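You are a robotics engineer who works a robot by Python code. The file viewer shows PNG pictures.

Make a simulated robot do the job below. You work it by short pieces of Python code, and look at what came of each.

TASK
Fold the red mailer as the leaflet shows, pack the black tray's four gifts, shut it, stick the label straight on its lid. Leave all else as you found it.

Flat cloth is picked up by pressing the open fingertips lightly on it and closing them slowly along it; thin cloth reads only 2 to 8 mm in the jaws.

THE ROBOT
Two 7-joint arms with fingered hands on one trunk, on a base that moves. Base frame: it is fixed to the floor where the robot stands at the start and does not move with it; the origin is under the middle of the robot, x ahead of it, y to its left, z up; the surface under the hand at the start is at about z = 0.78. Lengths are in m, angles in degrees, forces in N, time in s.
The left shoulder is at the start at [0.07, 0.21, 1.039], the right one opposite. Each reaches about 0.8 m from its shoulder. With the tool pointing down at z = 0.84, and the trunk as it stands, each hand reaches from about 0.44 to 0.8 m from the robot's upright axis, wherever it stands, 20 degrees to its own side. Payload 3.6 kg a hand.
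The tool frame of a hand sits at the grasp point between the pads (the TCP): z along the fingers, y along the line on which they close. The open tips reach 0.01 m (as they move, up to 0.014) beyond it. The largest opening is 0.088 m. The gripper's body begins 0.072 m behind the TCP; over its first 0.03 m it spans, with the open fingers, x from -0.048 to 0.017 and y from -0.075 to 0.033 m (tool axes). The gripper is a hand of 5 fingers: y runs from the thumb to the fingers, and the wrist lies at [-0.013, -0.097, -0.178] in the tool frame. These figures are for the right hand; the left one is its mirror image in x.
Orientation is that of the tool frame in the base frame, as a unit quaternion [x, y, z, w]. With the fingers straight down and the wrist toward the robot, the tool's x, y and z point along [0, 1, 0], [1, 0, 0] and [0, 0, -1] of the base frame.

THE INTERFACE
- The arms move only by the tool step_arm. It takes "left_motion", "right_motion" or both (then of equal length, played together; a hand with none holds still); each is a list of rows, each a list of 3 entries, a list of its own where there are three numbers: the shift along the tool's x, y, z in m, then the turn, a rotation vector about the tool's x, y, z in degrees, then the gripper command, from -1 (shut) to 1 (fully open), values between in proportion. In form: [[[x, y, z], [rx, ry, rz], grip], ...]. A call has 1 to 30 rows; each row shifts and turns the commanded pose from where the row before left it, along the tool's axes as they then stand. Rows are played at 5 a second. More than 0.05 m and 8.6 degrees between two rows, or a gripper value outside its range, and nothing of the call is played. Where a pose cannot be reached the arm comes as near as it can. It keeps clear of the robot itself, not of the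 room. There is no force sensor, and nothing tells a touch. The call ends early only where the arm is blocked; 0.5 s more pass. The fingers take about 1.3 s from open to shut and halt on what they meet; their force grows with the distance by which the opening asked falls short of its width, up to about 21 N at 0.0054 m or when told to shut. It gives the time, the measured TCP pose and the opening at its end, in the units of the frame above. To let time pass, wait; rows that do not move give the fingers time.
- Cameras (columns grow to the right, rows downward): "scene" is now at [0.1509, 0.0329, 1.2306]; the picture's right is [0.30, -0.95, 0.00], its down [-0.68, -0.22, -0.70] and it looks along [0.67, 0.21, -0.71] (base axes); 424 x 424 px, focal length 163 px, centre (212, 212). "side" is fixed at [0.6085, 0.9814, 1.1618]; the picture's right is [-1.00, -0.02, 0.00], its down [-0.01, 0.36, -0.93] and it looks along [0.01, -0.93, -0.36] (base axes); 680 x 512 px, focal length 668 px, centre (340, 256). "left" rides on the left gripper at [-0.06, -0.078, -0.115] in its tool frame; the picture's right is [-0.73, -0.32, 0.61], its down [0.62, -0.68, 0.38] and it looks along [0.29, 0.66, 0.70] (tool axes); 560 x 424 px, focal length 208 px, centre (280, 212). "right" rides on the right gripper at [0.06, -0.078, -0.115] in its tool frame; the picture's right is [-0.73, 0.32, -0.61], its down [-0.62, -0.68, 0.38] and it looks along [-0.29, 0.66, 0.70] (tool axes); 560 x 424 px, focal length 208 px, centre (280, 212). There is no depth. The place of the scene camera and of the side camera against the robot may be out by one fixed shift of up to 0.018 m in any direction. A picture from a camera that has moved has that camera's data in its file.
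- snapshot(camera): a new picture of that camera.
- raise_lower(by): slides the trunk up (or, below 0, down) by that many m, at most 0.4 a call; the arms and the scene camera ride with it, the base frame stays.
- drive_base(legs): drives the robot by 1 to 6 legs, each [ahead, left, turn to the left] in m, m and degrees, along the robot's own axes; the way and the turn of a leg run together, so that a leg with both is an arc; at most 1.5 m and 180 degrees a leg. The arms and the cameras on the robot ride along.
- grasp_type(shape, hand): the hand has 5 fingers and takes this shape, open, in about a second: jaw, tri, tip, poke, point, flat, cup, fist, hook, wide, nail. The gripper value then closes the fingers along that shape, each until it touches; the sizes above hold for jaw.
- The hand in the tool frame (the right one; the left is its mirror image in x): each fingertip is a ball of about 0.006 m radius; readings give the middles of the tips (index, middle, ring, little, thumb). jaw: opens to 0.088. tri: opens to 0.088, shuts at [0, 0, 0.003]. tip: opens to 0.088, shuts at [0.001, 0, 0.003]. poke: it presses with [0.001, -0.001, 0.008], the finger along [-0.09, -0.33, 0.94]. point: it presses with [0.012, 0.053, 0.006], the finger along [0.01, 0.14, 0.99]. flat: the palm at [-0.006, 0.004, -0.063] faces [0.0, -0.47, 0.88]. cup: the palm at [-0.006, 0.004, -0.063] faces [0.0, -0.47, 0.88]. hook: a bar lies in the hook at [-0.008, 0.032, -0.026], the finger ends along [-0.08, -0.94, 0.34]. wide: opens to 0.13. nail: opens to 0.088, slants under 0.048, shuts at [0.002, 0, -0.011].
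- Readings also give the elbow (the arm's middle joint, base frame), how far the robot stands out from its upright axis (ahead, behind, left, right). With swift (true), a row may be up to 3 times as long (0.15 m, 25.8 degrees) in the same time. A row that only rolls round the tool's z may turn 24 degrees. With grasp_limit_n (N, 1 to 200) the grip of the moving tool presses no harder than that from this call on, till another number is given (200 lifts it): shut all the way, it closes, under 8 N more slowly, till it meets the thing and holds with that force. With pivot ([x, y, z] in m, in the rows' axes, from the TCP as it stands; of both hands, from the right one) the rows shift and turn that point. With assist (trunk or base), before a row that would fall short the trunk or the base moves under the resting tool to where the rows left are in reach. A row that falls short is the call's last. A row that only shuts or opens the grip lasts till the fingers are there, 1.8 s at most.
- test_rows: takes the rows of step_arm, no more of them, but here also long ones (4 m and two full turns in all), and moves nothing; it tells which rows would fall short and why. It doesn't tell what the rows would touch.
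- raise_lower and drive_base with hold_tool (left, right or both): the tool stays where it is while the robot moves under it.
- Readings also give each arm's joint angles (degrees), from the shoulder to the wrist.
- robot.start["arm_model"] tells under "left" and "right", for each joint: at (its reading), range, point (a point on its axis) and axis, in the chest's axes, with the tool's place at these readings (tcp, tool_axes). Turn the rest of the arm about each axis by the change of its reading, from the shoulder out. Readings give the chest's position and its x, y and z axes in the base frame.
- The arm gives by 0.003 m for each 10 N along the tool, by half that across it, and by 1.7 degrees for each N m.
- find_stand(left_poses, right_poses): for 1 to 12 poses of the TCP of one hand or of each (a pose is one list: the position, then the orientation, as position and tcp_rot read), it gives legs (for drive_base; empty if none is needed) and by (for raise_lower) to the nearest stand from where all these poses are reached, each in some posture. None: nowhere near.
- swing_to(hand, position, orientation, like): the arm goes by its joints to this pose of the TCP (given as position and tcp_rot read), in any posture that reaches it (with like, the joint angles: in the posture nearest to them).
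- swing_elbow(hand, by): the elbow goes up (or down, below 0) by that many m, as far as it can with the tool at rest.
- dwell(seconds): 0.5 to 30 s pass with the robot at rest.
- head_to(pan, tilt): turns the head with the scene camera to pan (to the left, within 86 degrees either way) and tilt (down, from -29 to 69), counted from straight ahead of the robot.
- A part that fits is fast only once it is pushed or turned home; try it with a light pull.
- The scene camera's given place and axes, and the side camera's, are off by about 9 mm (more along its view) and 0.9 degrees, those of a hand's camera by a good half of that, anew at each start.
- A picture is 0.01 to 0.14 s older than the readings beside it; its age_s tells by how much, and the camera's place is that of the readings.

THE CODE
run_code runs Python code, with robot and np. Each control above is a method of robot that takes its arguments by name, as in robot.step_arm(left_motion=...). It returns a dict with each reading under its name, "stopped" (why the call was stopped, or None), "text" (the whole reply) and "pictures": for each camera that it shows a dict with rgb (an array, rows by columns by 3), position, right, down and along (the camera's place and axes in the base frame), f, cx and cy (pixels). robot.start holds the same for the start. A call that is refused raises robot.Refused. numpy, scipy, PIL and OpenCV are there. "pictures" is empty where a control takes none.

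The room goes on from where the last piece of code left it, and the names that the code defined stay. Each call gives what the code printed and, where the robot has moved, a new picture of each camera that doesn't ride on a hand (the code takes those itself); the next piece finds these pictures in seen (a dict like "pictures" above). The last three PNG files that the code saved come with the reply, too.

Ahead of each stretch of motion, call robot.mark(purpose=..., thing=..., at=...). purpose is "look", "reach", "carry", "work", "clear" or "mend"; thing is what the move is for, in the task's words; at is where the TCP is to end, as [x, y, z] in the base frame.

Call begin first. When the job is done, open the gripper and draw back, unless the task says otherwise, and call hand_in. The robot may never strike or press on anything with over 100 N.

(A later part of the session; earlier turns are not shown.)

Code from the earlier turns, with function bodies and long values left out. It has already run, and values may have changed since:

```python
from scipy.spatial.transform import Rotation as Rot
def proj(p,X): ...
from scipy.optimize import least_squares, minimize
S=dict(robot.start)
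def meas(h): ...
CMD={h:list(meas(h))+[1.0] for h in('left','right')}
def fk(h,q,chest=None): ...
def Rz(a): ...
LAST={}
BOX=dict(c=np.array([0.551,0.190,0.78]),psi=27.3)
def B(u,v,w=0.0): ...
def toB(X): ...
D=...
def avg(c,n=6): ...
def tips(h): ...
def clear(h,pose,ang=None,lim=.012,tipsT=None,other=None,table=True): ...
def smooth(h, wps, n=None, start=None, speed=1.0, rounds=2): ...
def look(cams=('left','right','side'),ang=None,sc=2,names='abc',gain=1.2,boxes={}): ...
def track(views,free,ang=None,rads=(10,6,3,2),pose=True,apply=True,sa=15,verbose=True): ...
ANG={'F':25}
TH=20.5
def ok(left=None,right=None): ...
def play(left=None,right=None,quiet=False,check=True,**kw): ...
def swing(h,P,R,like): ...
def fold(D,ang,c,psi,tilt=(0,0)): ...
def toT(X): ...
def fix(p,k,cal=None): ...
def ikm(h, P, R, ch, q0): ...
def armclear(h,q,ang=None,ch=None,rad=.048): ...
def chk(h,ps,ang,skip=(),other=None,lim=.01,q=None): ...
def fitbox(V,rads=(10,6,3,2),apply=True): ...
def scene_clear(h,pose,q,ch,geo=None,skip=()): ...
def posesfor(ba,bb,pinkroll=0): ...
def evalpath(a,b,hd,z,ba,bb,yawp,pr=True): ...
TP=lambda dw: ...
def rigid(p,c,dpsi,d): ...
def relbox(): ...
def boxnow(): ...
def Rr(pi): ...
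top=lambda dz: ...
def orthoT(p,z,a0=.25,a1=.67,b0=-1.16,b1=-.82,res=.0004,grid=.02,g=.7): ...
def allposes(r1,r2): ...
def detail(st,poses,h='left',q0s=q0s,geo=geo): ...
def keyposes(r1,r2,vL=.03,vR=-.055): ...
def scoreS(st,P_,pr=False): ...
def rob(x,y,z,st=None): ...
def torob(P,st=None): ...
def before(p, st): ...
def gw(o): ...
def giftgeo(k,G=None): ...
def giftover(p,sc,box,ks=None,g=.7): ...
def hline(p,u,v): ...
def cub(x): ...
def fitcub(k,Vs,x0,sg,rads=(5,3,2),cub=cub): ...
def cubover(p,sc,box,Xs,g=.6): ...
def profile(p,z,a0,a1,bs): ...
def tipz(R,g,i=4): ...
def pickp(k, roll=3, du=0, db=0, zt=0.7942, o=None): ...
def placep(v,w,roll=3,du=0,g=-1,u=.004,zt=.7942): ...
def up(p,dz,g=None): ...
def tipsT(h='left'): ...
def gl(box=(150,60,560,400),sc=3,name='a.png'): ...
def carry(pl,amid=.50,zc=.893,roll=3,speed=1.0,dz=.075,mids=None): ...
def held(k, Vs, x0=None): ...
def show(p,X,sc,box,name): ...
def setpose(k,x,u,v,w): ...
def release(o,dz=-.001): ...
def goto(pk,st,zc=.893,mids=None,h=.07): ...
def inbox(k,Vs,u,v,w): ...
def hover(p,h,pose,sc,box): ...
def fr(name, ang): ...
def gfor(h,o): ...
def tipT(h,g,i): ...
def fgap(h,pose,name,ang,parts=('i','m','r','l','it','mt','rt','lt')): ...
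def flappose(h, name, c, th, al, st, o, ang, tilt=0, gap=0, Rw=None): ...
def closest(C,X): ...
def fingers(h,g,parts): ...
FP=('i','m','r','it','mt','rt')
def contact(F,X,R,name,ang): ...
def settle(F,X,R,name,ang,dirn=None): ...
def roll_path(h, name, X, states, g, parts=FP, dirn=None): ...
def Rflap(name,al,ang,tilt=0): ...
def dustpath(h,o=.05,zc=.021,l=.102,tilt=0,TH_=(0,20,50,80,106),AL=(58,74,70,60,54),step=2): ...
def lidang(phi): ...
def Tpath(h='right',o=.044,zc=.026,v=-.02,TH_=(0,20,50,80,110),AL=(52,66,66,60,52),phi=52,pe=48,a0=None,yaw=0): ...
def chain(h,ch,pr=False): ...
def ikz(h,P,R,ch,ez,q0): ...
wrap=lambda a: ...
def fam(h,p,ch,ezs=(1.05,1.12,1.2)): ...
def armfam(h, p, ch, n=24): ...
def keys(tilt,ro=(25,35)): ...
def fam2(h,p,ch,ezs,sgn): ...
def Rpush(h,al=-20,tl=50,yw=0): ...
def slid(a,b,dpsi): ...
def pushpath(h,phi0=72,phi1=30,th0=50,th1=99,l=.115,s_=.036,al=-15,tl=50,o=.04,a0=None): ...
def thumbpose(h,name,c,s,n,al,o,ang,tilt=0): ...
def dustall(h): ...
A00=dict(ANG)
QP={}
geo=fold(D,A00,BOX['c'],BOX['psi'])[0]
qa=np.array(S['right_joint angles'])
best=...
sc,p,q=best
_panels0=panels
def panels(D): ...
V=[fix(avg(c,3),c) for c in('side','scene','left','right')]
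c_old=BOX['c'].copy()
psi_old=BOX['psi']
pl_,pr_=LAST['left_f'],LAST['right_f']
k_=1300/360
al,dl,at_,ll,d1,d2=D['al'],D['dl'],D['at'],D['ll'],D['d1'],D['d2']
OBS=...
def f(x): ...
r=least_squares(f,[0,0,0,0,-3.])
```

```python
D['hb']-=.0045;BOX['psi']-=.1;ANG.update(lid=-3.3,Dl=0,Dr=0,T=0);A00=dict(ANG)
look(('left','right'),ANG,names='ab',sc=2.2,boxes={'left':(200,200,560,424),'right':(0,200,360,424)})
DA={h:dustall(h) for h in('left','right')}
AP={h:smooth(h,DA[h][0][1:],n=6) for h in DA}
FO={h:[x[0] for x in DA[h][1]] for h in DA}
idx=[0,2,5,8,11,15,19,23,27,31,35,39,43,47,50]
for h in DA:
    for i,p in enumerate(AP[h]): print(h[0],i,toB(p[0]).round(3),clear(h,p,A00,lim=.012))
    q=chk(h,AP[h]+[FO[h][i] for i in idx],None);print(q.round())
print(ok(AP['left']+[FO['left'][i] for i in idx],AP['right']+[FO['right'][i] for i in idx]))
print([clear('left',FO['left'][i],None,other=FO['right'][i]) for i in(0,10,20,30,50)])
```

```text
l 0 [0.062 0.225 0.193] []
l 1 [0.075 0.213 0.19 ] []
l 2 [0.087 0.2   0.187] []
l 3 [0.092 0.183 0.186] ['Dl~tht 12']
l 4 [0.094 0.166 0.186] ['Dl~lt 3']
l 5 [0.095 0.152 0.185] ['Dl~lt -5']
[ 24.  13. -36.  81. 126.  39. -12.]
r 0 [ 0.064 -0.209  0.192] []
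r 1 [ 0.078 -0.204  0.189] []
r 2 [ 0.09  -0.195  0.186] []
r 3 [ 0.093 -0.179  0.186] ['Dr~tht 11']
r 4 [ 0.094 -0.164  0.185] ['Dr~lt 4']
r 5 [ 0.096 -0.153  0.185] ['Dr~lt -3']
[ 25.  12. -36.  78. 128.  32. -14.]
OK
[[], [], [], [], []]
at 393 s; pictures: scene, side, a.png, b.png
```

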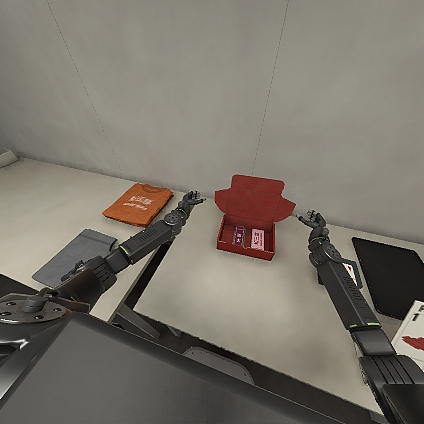

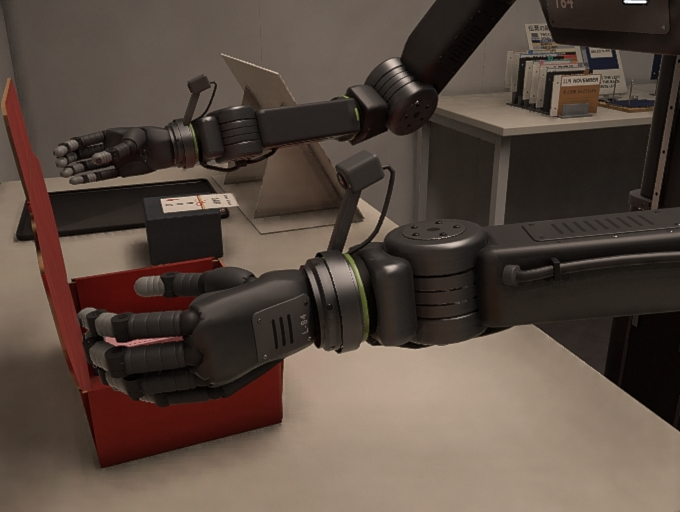

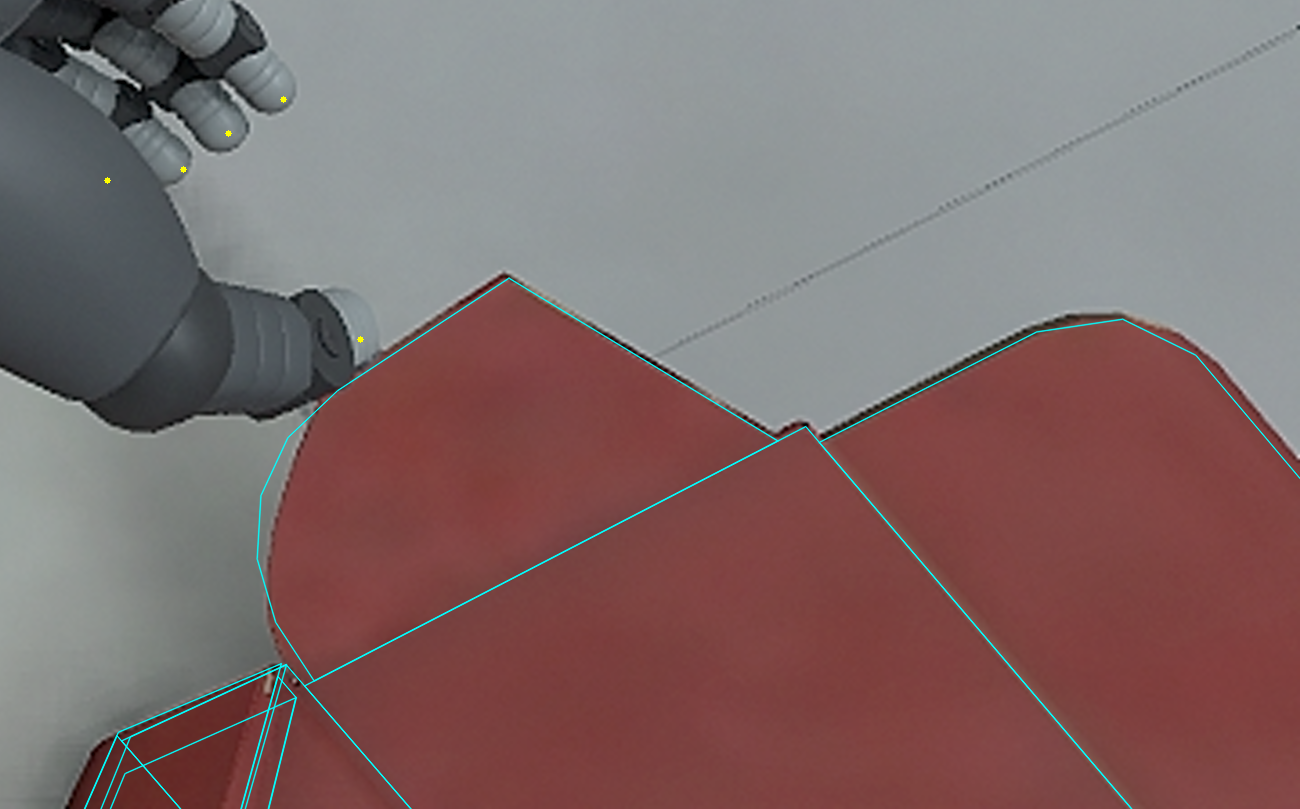

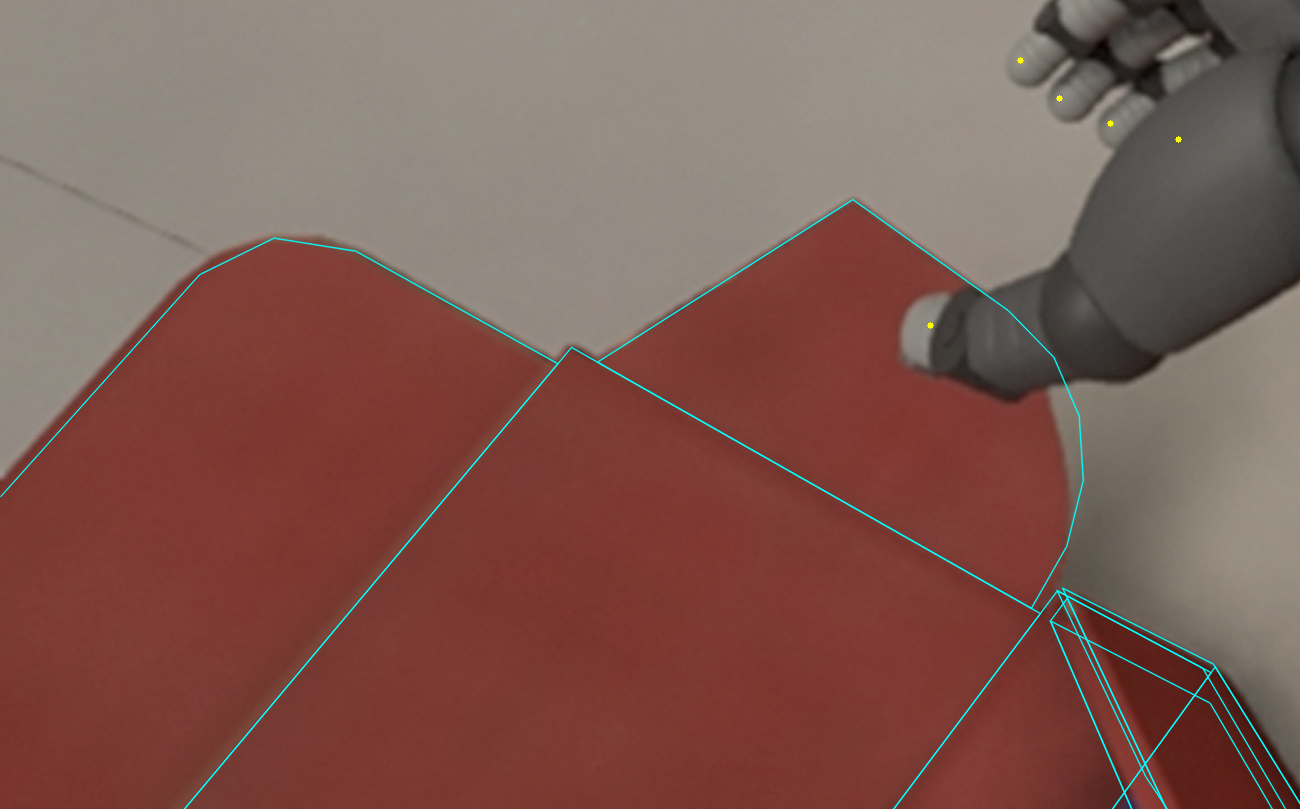

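```python
robot.mark(purpose='reach',thing='both dust flaps of the lid',at=FO['right'][0][0].tolist())
play(AP['left'][:5],AP['right'][:5])
for h in DA:
    name='Dl' if h=='left' else 'Dr';P,s0,n0,l0=fr(name,A00);print(h,((tips(h)-P(0))@np.c_[s0,n0,l0]).round(4).tolist())
look(('left','right','side'),ANG,names='abc',sc=2.2,boxes={'left':(160,130,460,400),'right':(100,130,400,400),'side':(0,60,340,480)})
```

```text
left pos [0.8091 0.5597 0.9687] err mm [-0.7  0.1 -0.3] deg [-0.1  0.1 -0. ] open 0.039 q [ 34.  22. -40.  66. 126.  22.   3.]
right pos [0.9451 0.2598 0.9683] err mm [ 0.5  1.3 -0.7] deg [0.3 0.2 0. ] open 0.0395 q [ 33.  11. -22.  59. 131.   7. -20.]
left [[0.0681, -0.0186, 0.1154], [0.0701, -0.0174, 0.101], [0.0703, -0.0158, 0.088], [0.0791, -0.0097, 0.0753], [0.0289, 0.0154, 0.1106]]
right [[0.0661, -0.0204, 0.1155], [0.0672, -0.0201, 0.1011], [0.0685, -0.0187, 0.0868], [0.0761, -0.0108, 0.0741], [0.0263, 0.0142, 0.11]]
at 394 s; pictures: scene, side, a.png, b.png, c.png
```

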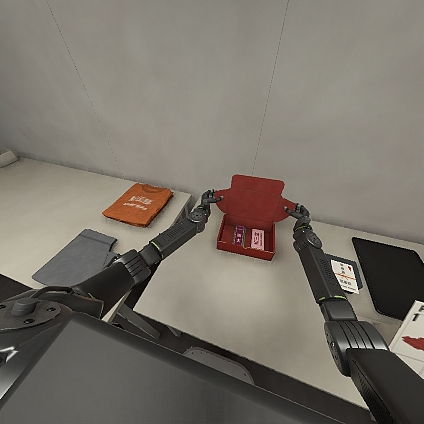

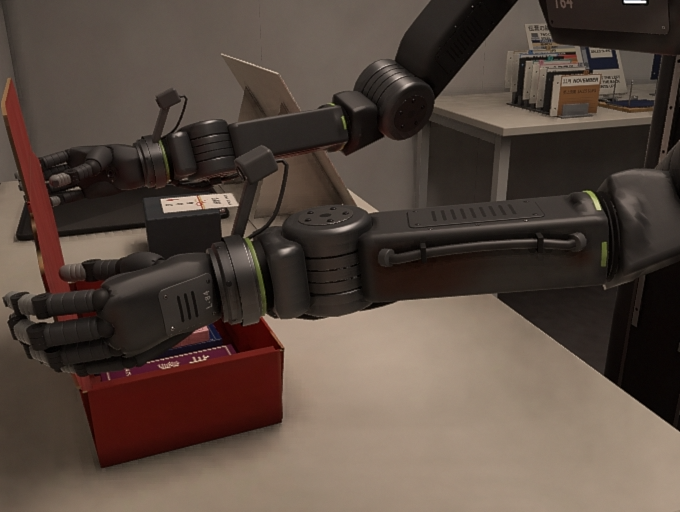

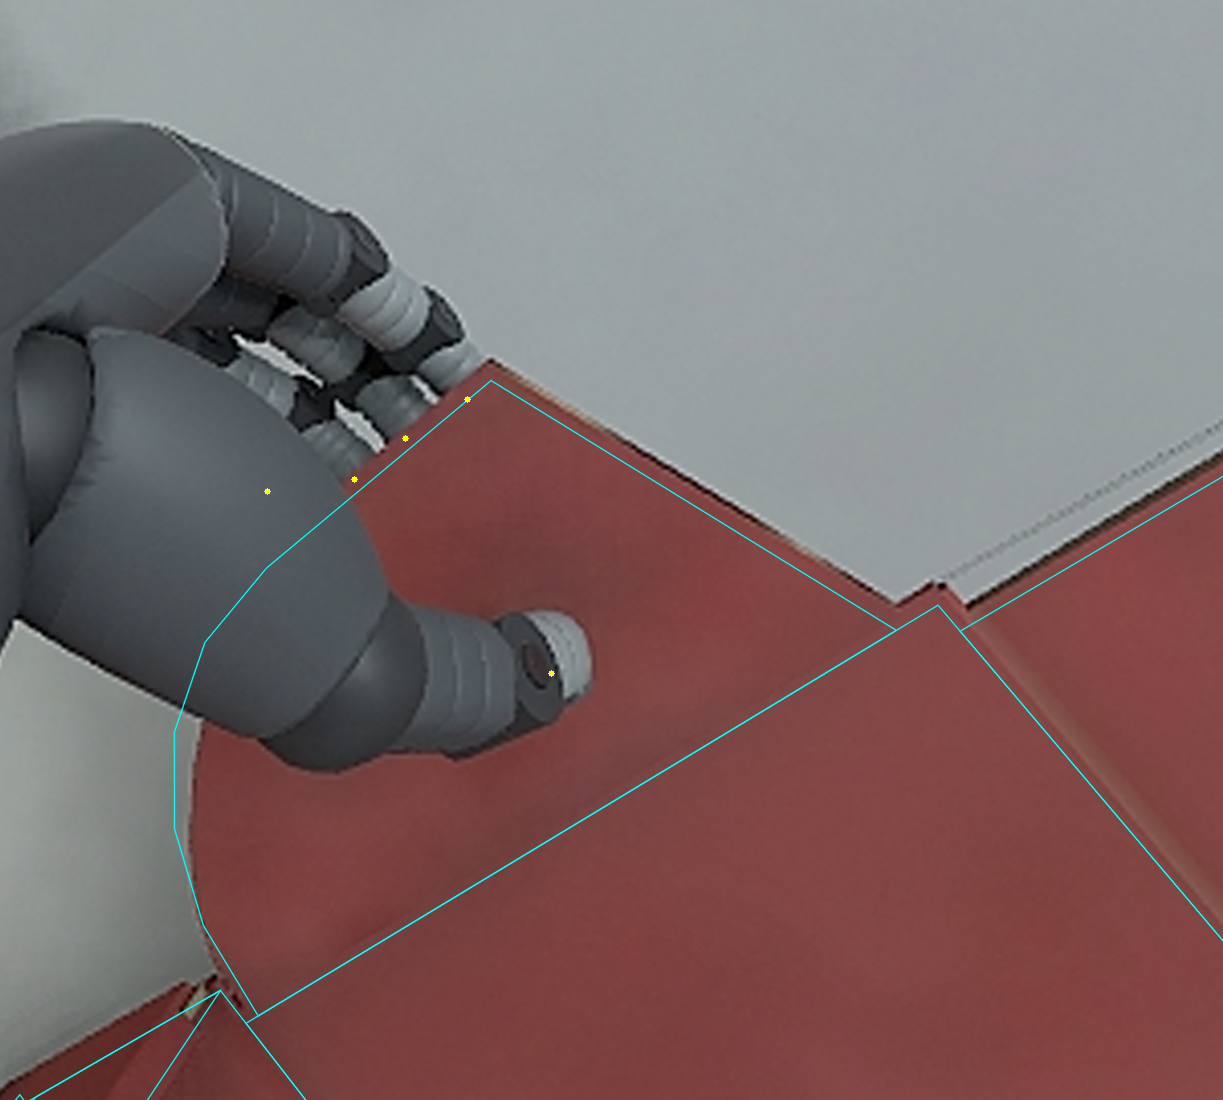

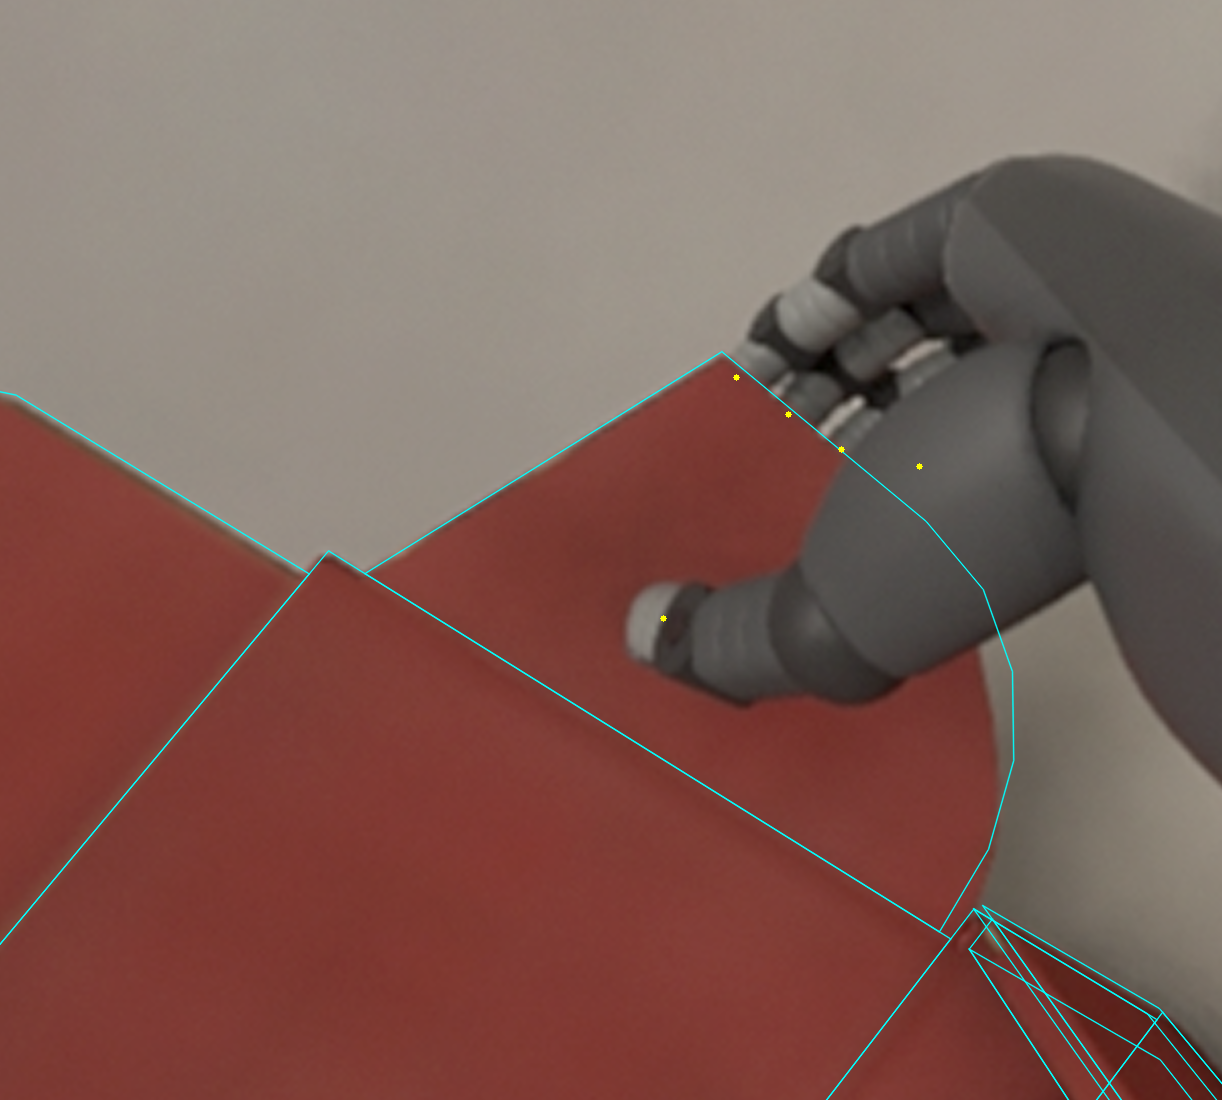

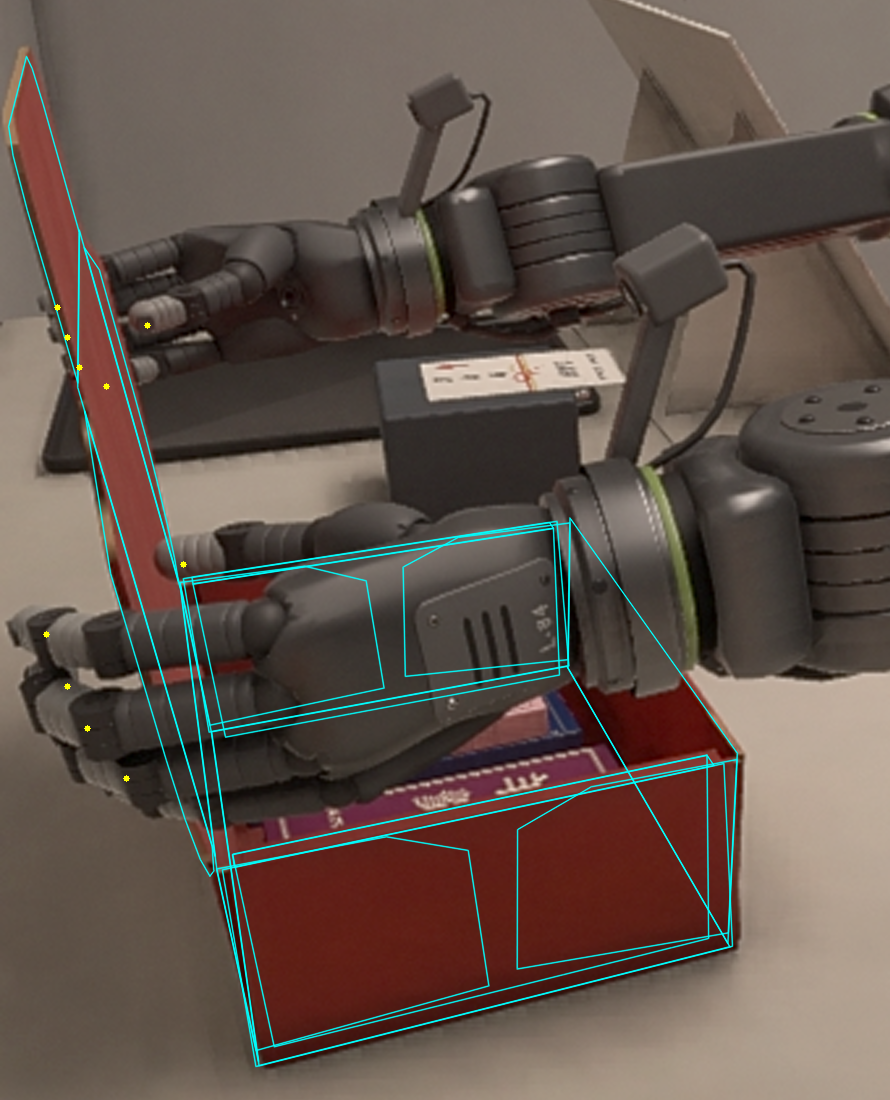

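```python
robot.mark(purpose='work',thing='both dust flaps of the lid',at=FO['right'][50][0].tolist())
ii=[0,2,5,8,11,15,19]
play([AP['left'][5]]+[FO['left'][i] for i in ii],[AP['right'][5]]+[FO['right'][i] for i in ii])
ANG.update(Dl=38,Dr=38)
look(('left','right','side'),ANG,names='abc',sc=2.2,boxes={'left':(160,100,500,424),'right':(60,100,400,424),'side':(0,60,340,480)})
```

```text
left pos [0.7927 0.5236 0.9707] err mm [-0.3  1.2 -1.2] deg [0.3 0.4 0.1] open 0.0398 q [ 30.   8. -38.  69. 119.  56.  -6.]
right pos [0.9044 0.2678 0.9713] err mm [-0.9 -2.5 -0.6] deg [-0.2  0.2 -0.1] open 0.0401 q [ 27.  -0. -24.  67. 110.  42. -11.]
at 396 s; pictures: scene, side, a.png, b.png, c.png
```

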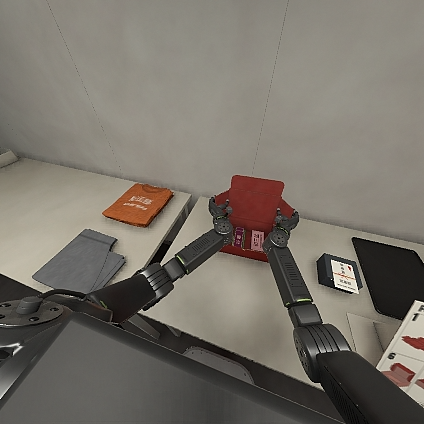

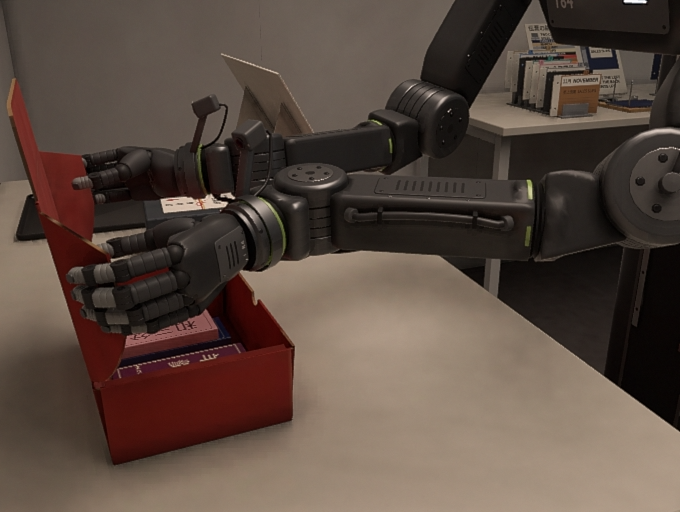

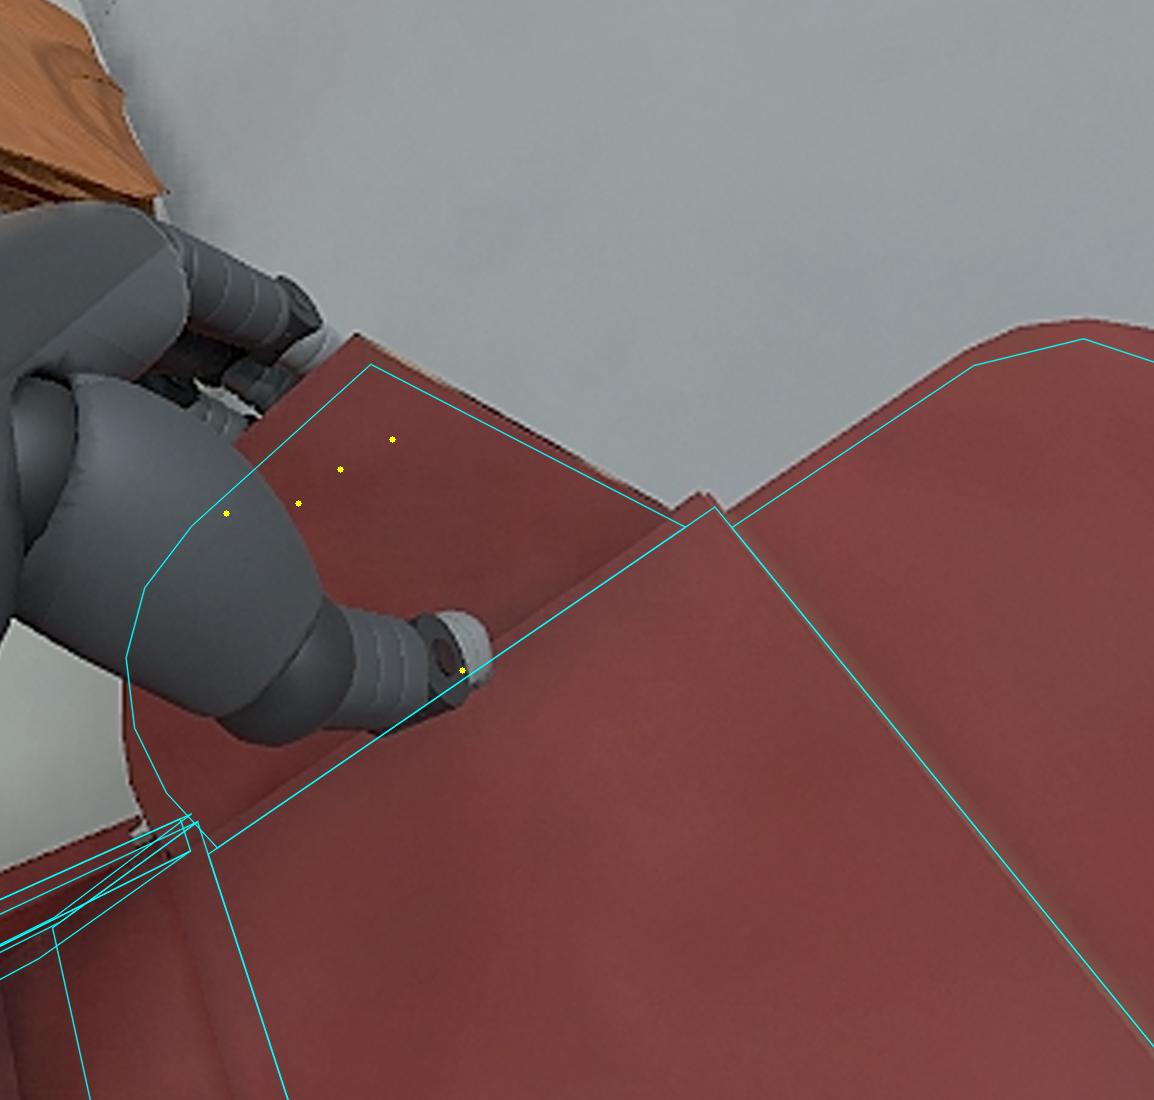

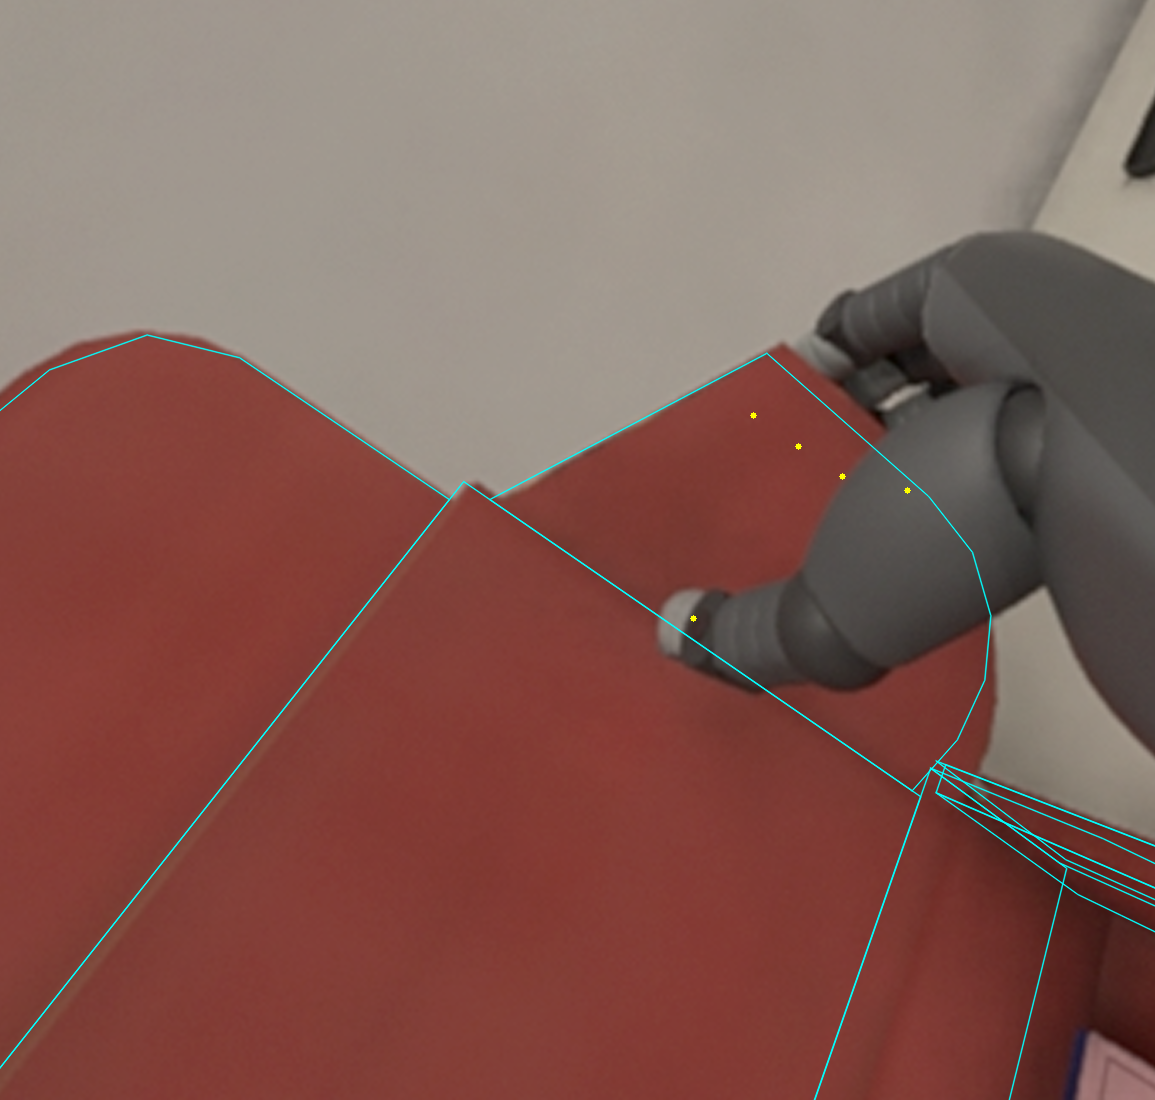

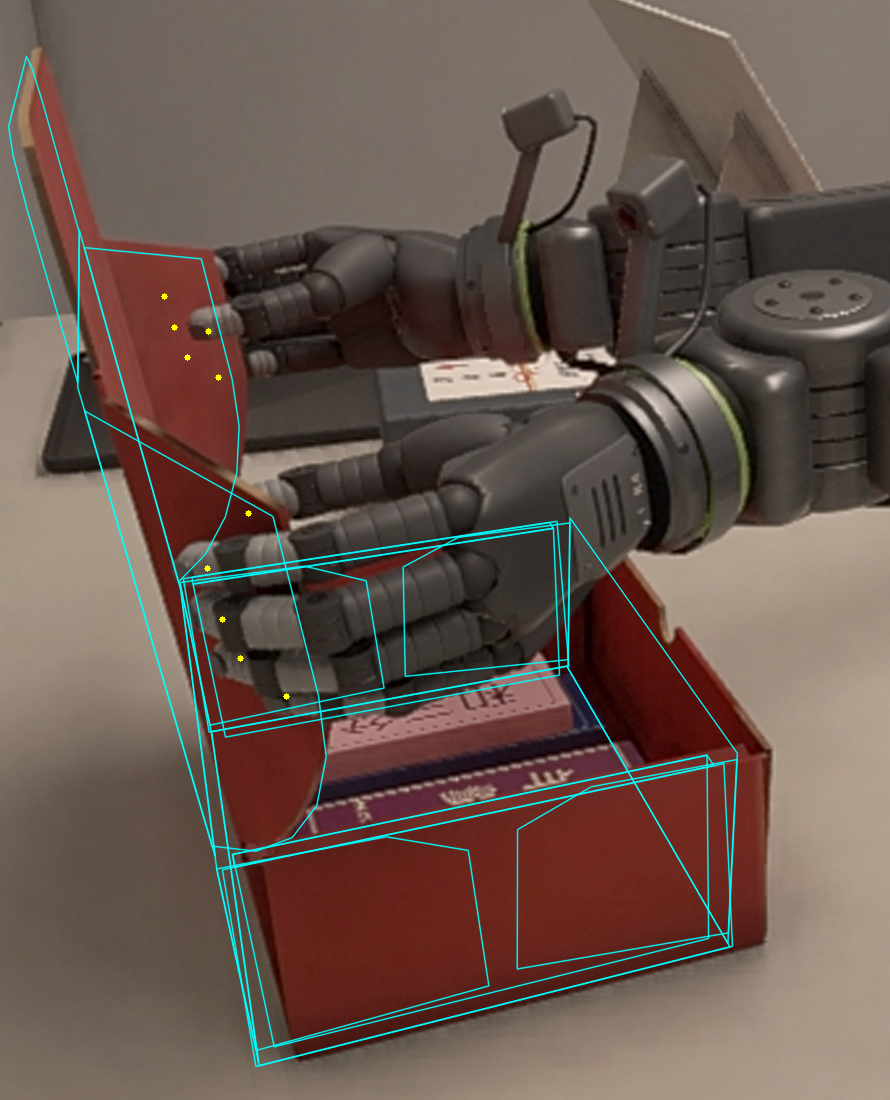

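```python
BOX['c']=B(-.009,0,0);ANG.update(lid=-4.5,Dl=35,Dr=35)
V=[fix(avg(c,2),c) for c in('side','scene','left','right')]
fitbox(V[:1],(4,2));track(V,['lid','Dl','Dr','T'],pose=True,rads=(5,3,2),sa=4);print(toT(BOX['c']),BOX['psi']-TH)
look(('left','right','side'),ANG,names='abc',sc=2.2,boxes={'left':(160,100,500,424),'right':(60,100,400,424),'side':(0,60,340,480)})
for h in DA:
    name='Dl' if h=='left' else 'Dr';e,c,nn,w,T=contact(fingers(h,CMD[h][2],FP),*meas(h),name,ANG);P,s1,n1,l1=fr(name,ANG);print(h,round(e,4),w,((tips(h)-P(0))@np.c_[s1,n1,l1]).round(4).tolist())
```

```text
box [0.7803 0.3627] 23.7 {(0, 0): 13, (0, 1): 6, (0, 3): 2} res 0.1
fit [0.7818 0.3664] 23.9 {'lid': (-4.4, 0), 'Dl': (33.7, 15), 'Dr': (35.1, 41), 'T': (-0.5, 53)} [26, 80, 1, 21] res 0.34
[ 0.433 -0.337] 3.3611514017860564
left 0.0003 r [[0.0474, -0.0144, 0.1156], [0.0496, -0.0155, 0.101], [0.05, -0.0141, 0.088], [0.0595, -0.0095, 0.0752], [0.0133, 0.0245, 0.1103]]
right 0.0023 r [[0.0484, -0.0163, 0.1162], [0.0496, -0.0164, 0.1018], [0.051, -0.0156, 0.0875], [0.0599, -0.0093, 0.0746], [0.0152, 0.0246, 0.1102]]
at 396 s; pictures: a.png, b.png, c.png
```

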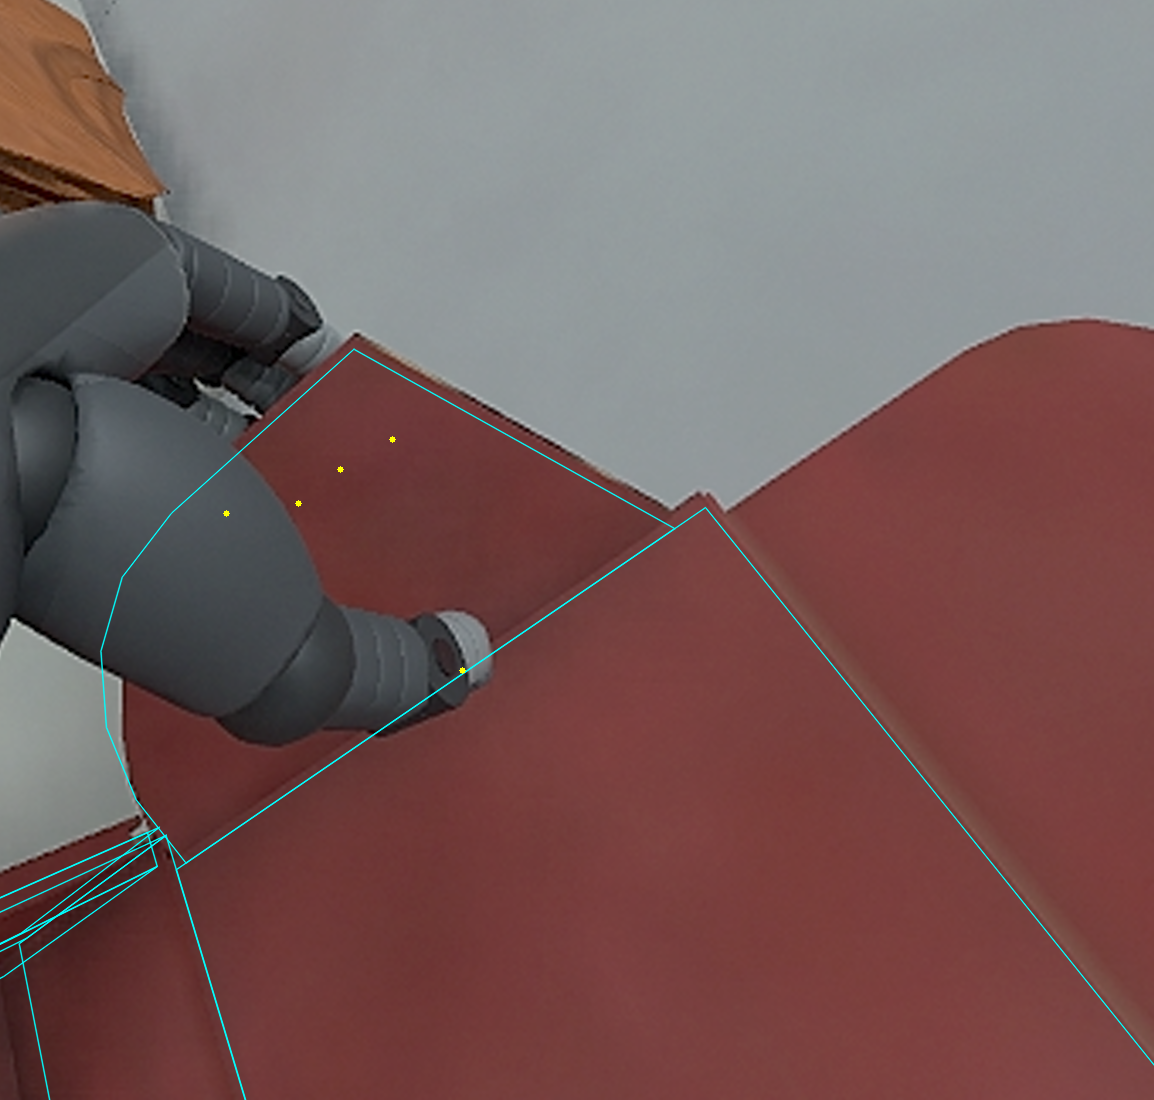

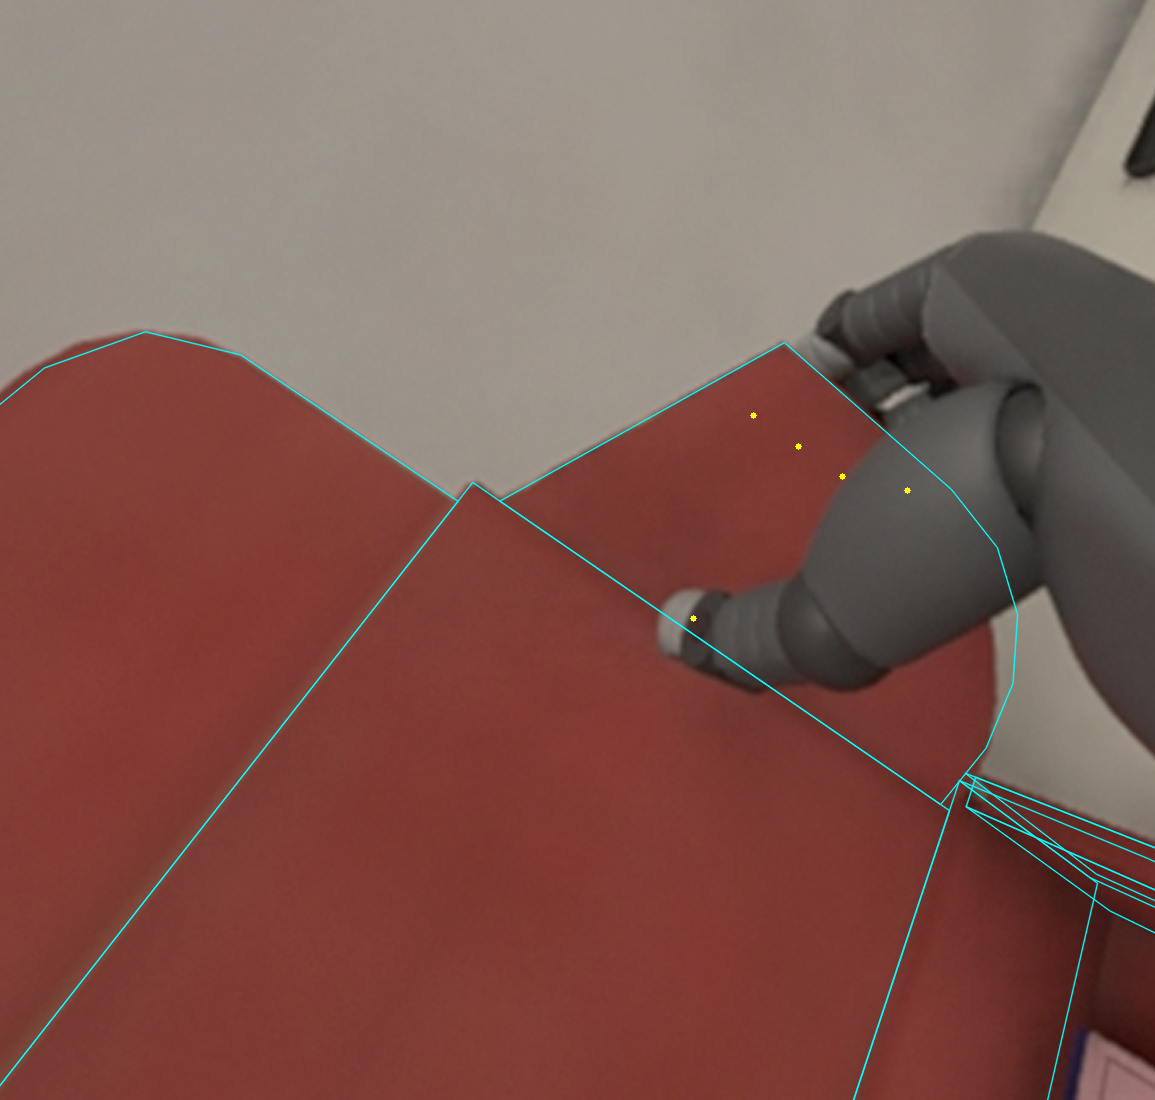

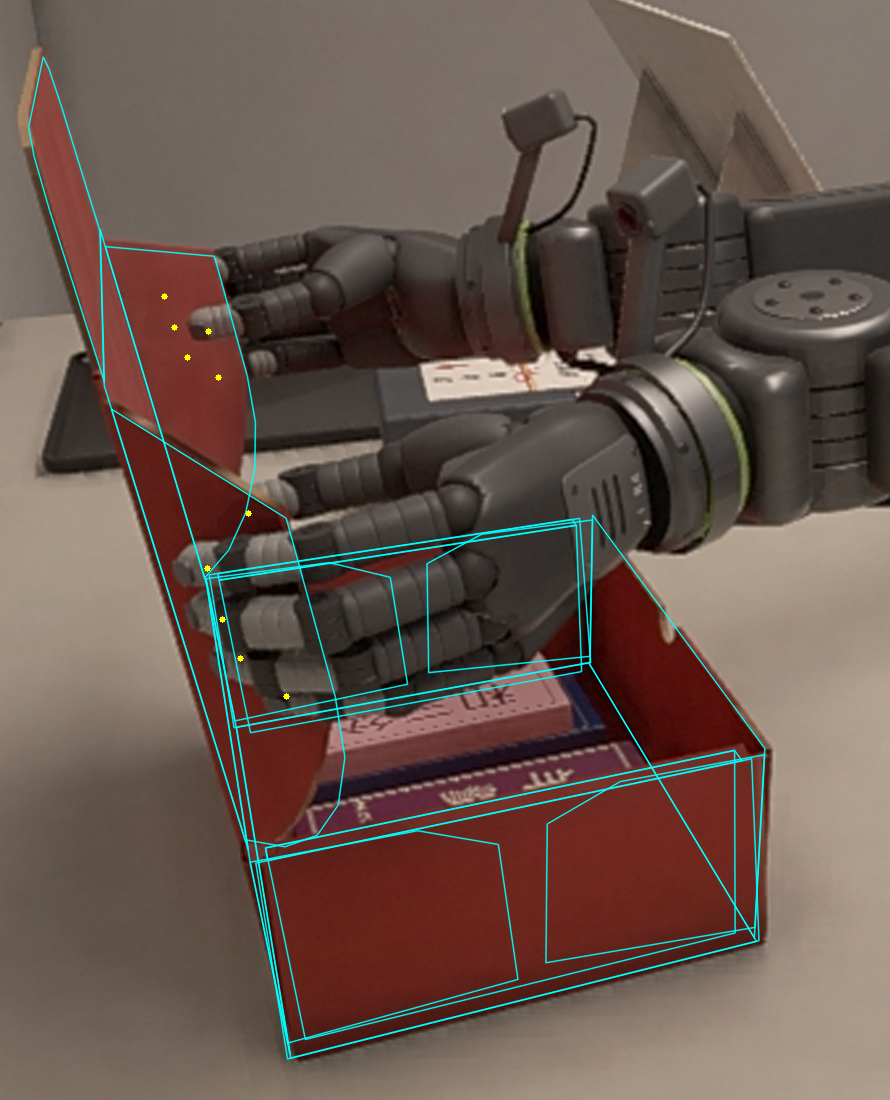

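```python
def turnpath(h,keys_,n=60):
    name='Dl' if h=='left' else 'Dr';K=np.array(keys_,float);st=[];R0=np.array(CMD[h][1]);dR=Rot.from_matrix(R0@Rpush(h,K[0,2],K[0,3]).T).as_rotvec()
    from scipy.interpolate import PchipInterpolator
    f=PchipInterpolator(K[:,0],K[:,1:])
    for t in np.linspace(K[0,0],K[-1,0],n):
        th,al,tl=f(t);st.append((dict(ANG,Dl=th,Dr=th),Rot.from_rotvec(dR*max(0,1-(t-K[0,0])/6)).as_matrix()@Rpush(h,al,tl)))
    return roll_path(h,name,np.array(CMD[h][0]),st,CMD[h][2])
KEYS=[(0,34.5,75.5,6),(4,62,66,8),(8,86,46,16),(12,99,20,32),(17,101,-12,50)]
TP={h:turnpath(h,KEYS,69) for h in('left','right')}
for h in TP:
    q=np.array(S[h+'_joint angles'])
    for (p,a,w,c,nn) in TP[h][::4]:
        P,s1,n1,l1=fr('D'+h[0],a);q,e=ikm(h,p[0],p[1],None,q)
        print(h[0],round(a['Dl']),toB(p[0]).round(3),w,'s,l',round((c-P(0))@s1,3),round((c-P(0))@l1,3),q.round(),round(e,1),clear(h,p,a,lim=.012),armclear(h,q))
print(ok([x[0] for x in TP['left'][4::4]],[x[0] for x in TP['right'][4::4]]))
print([np.degrees(Rot.from_matrix(a[0][1].T@b[0][1]).magnitude()).round(1) for a,b in zip(TP['left'][::4],TP['left'][4::4])])
```

```text
l 34 [0.073 0.138 0.188] r s,l 0.069 0.088 [ 31.   7. -38.  68. 119.  56.  -5.] 0.0 ['Dl~lt -6'] []
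l 42 [0.066 0.133 0.189] r s,l 0.068 0.088 [ 29.   8. -38.  71. 120.  56.  -6.] 0.0 ['Dl~lt -6'] []
l 49 [0.06  0.128 0.189] rt s,l 0.046 0.088 [ 28.   9. -39.  74. 121.  55.  -8.] 0.0 ['Dl~lt -5'] []
l 55 [0.056 0.124 0.189] rt s,l 0.045 0.088 [ 27.  11. -39.  76. 124.  53. -11.] 0.0 ['Dl~lt -2'] []
l 62 [0.052 0.12  0.19 ] it s,l 0.041 0.116 [ 27.  13. -39.  79. 126.  51. -13.] 0.0 ['Dl~lt 0'] []
l 69 [0.049 0.117 0.19 ] it s,l 0.04 0.116 [ 26.  15. -40.  81. 130.  48. -16.] 0.0 ['Dl~it 1'] []
l 75 [0.046 0.114 0.19 ] it s,l 0.039 0.117 [ 27.  18. -41.  84. 137.  45. -21.] 0.0 ['Dl~it 1'] []
l 81 [0.043 0.112 0.191] it s,l 0.037 0.117 [ 25.  19. -38.  86. 144.  39. -31.] 0.0 ['Dl~it 1'] []
l 86 [0.041 0.111 0.191] it s,l 0.036 0.117 [ 36.  31. -56.  87. 152.  41. -20.] 0.0 ['Dl~it 1'] []
l 90 [0.04  0.111 0.192] it s,l 0.035 0.117 [ 58.  39. -87.  88. 158.  42.  -2.] 0.0 ['Dl~it 1'] []
l 94 [0.039 0.111 0.192] it s,l 0.034 0.118 [  83.   36. -123.   88.  158.   40.   22.] 0.0 ['Dl~it 1'] []
l 97 [0.039 0.113 0.193] it s,l 0.033 0.118 [  88.   36. -127.   86.  156.   31.   23.] 0.0 ['Dl~it 1'] []
l 99 [0.039 0.115 0.194] it s,l 0.032 0.119 [  91.   36. -130.   84.  151.   22.   25.] 0.0 ['Dl~it 1'] []
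l 100 [0.039 0.118 0.195] it s,l 0.031 0.119 [  90.   37. -127.   80.  143.   12.   27.] 0.0 ['Dl~it 1'] []
l 100 [0.04  0.121 0.195] it s,l 0.031 0.12 [  87.   39. -119.   76.  137.    1.   22.] 0.0 ['Dl~it 1'] []
l 101 [0.041 0.124 0.196] it s,l 0.03 0.12 [  83.   39. -111.   71.  136.  -10.   14.] 0.0 ['Dl~it 1'] []
l 101 [0.042 0.127 0.197] it s,l 0.029 0.121 [  81.   38. -106.   66.  137.  -19.    5.] 0.0 ['Dl~it 1'] []
l 101 [0.044 0.129 0.197] it s,l 0.028 0.121 [  80.   36. -103.   60.  137.  -28.   -3.] 0.0 ['Dl~it 1'] []
r 34 [ 0.074 -0.137  0.188] r s,l 0.069 0.088 [ 29.   2. -29.  66. 113.  45.  -8.] 0.0 ['Dr~lt -5'] []
r 42 [ 0.066 -0.132  0.189] r s,l 0.068 0.088 [ 27.   3. -29.  69. 114.  44. -10.] 0.0 ['Dr~lt -6'] []
r 49 [ 0.06  -0.127  0.189] rt s,l 0.046 0.088 [ 26.   4. -29.  72. 116.  43. -13.] 0.0 ['Dr~lt -4'] []
r 55 [ 0.056 -0.124  0.19 ] it s,l 0.042 0.116 [ 25.   5. -30.  74. 120.  42. -16.] 0.0 ['Dr~lt -1'] []
r 62 [ 0.052 -0.12   0.19 ] it s,l 0.041 0.116 [ 24.   7. -31.  76. 124.  40. -19.] 0.0 ['Dr~it 1'] []
r 69 [ 0.049 -0.117  0.19 ] it s,l 0.04 0.117 [ 24.  10. -32.  79. 129.  38. -24.] 0.0 ['Dr~it 1'] []
r 75 [ 0.046 -0.114  0.19 ] it s,l 0.038 0.117 [ 25.  14. -35.  81. 138.  36. -29.] 0.0 ['Dr~it 1'] []
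r 81 [ 0.044 -0.112  0.191] it s,l 0.037 0.117 [ 32.  24. -48.  83. 147.  37. -23.] 0.0 ['Dr~it 1'] []
r 86 [ 0.042 -0.111  0.191] it s,l 0.036 0.117 [ 49.  34. -74.  84. 153.  39.  -7.] 0.0 ['Dr~it 1'] []
r 90 [ 0.041 -0.111  0.192] it s,l 0.035 0.117 [  70.   36. -104.   84.  156.   38.   12.] 0.0 ['Dr~it 1'] []
r 94 [ 0.04  -0.111  0.192] it s,l 0.034 0.118 [  84.   34. -124.   83.  153.   34.   27.] 0.0 ['Dr~it 1'] []
r 97 [ 0.039 -0.113  0.193] it s,l 0.033 0.118 [  87.   34. -126.   81.  148.   24.   28.] 0.0 ['Dr~it 1'] []
r 99 [ 0.039 -0.115  0.194] it s,l 0.032 0.119 [  87.   35. -124.   78.  141.   14.   30.] 0.0 ['Dr~it 1'] []
r 100 [ 0.04  -0.118  0.195] it s,l 0.031 0.119 [  83.   37. -115.   74.  135.    2.   25.] 0.0 ['Dr~it 1'] []
r 100 [ 0.04  -0.121  0.195] it s,l 0.03 0.12 [  79.   37. -105.   69.  133.  -10.   16.] 0.0 ['Dr~it 1'] []
r 101 [ 0.042 -0.124  0.196] it s,l 0.03 0.12 [  77.   35. -100.   63.  134.  -20.    7.] 0.0 ['Dr~it 1'] []
r 101 [ 0.043 -0.127  0.197] it s,l 0.029 0.121 [ 77.  33. -97.  57. 135. -29.  -1.] 0.0 ['Dr~it 1'] []
r 101 [ 0.045 -0.129  0.198] it s,l 0.028 0.121 [ 77.  30. -94.  49. 136. -37.  -9.] 0.0 ['Dr~it 1'] []
OK
[np.float64(1.5), np.float64(2.2), np.float64(2.8), np.float64(3.2), np.float64(4.1), np.float64(5.3), np.float64(6.0), np.float64(6.3), np.float64(6.9), np.float64(7.8), np.float64(8.1), np.float64(7.8), np.float64(7.5), np.float64(7.4), np.float64(7.3), np.float64(7.3), np.float64(7.2)]
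at 396 s; pictures: scene, side
```

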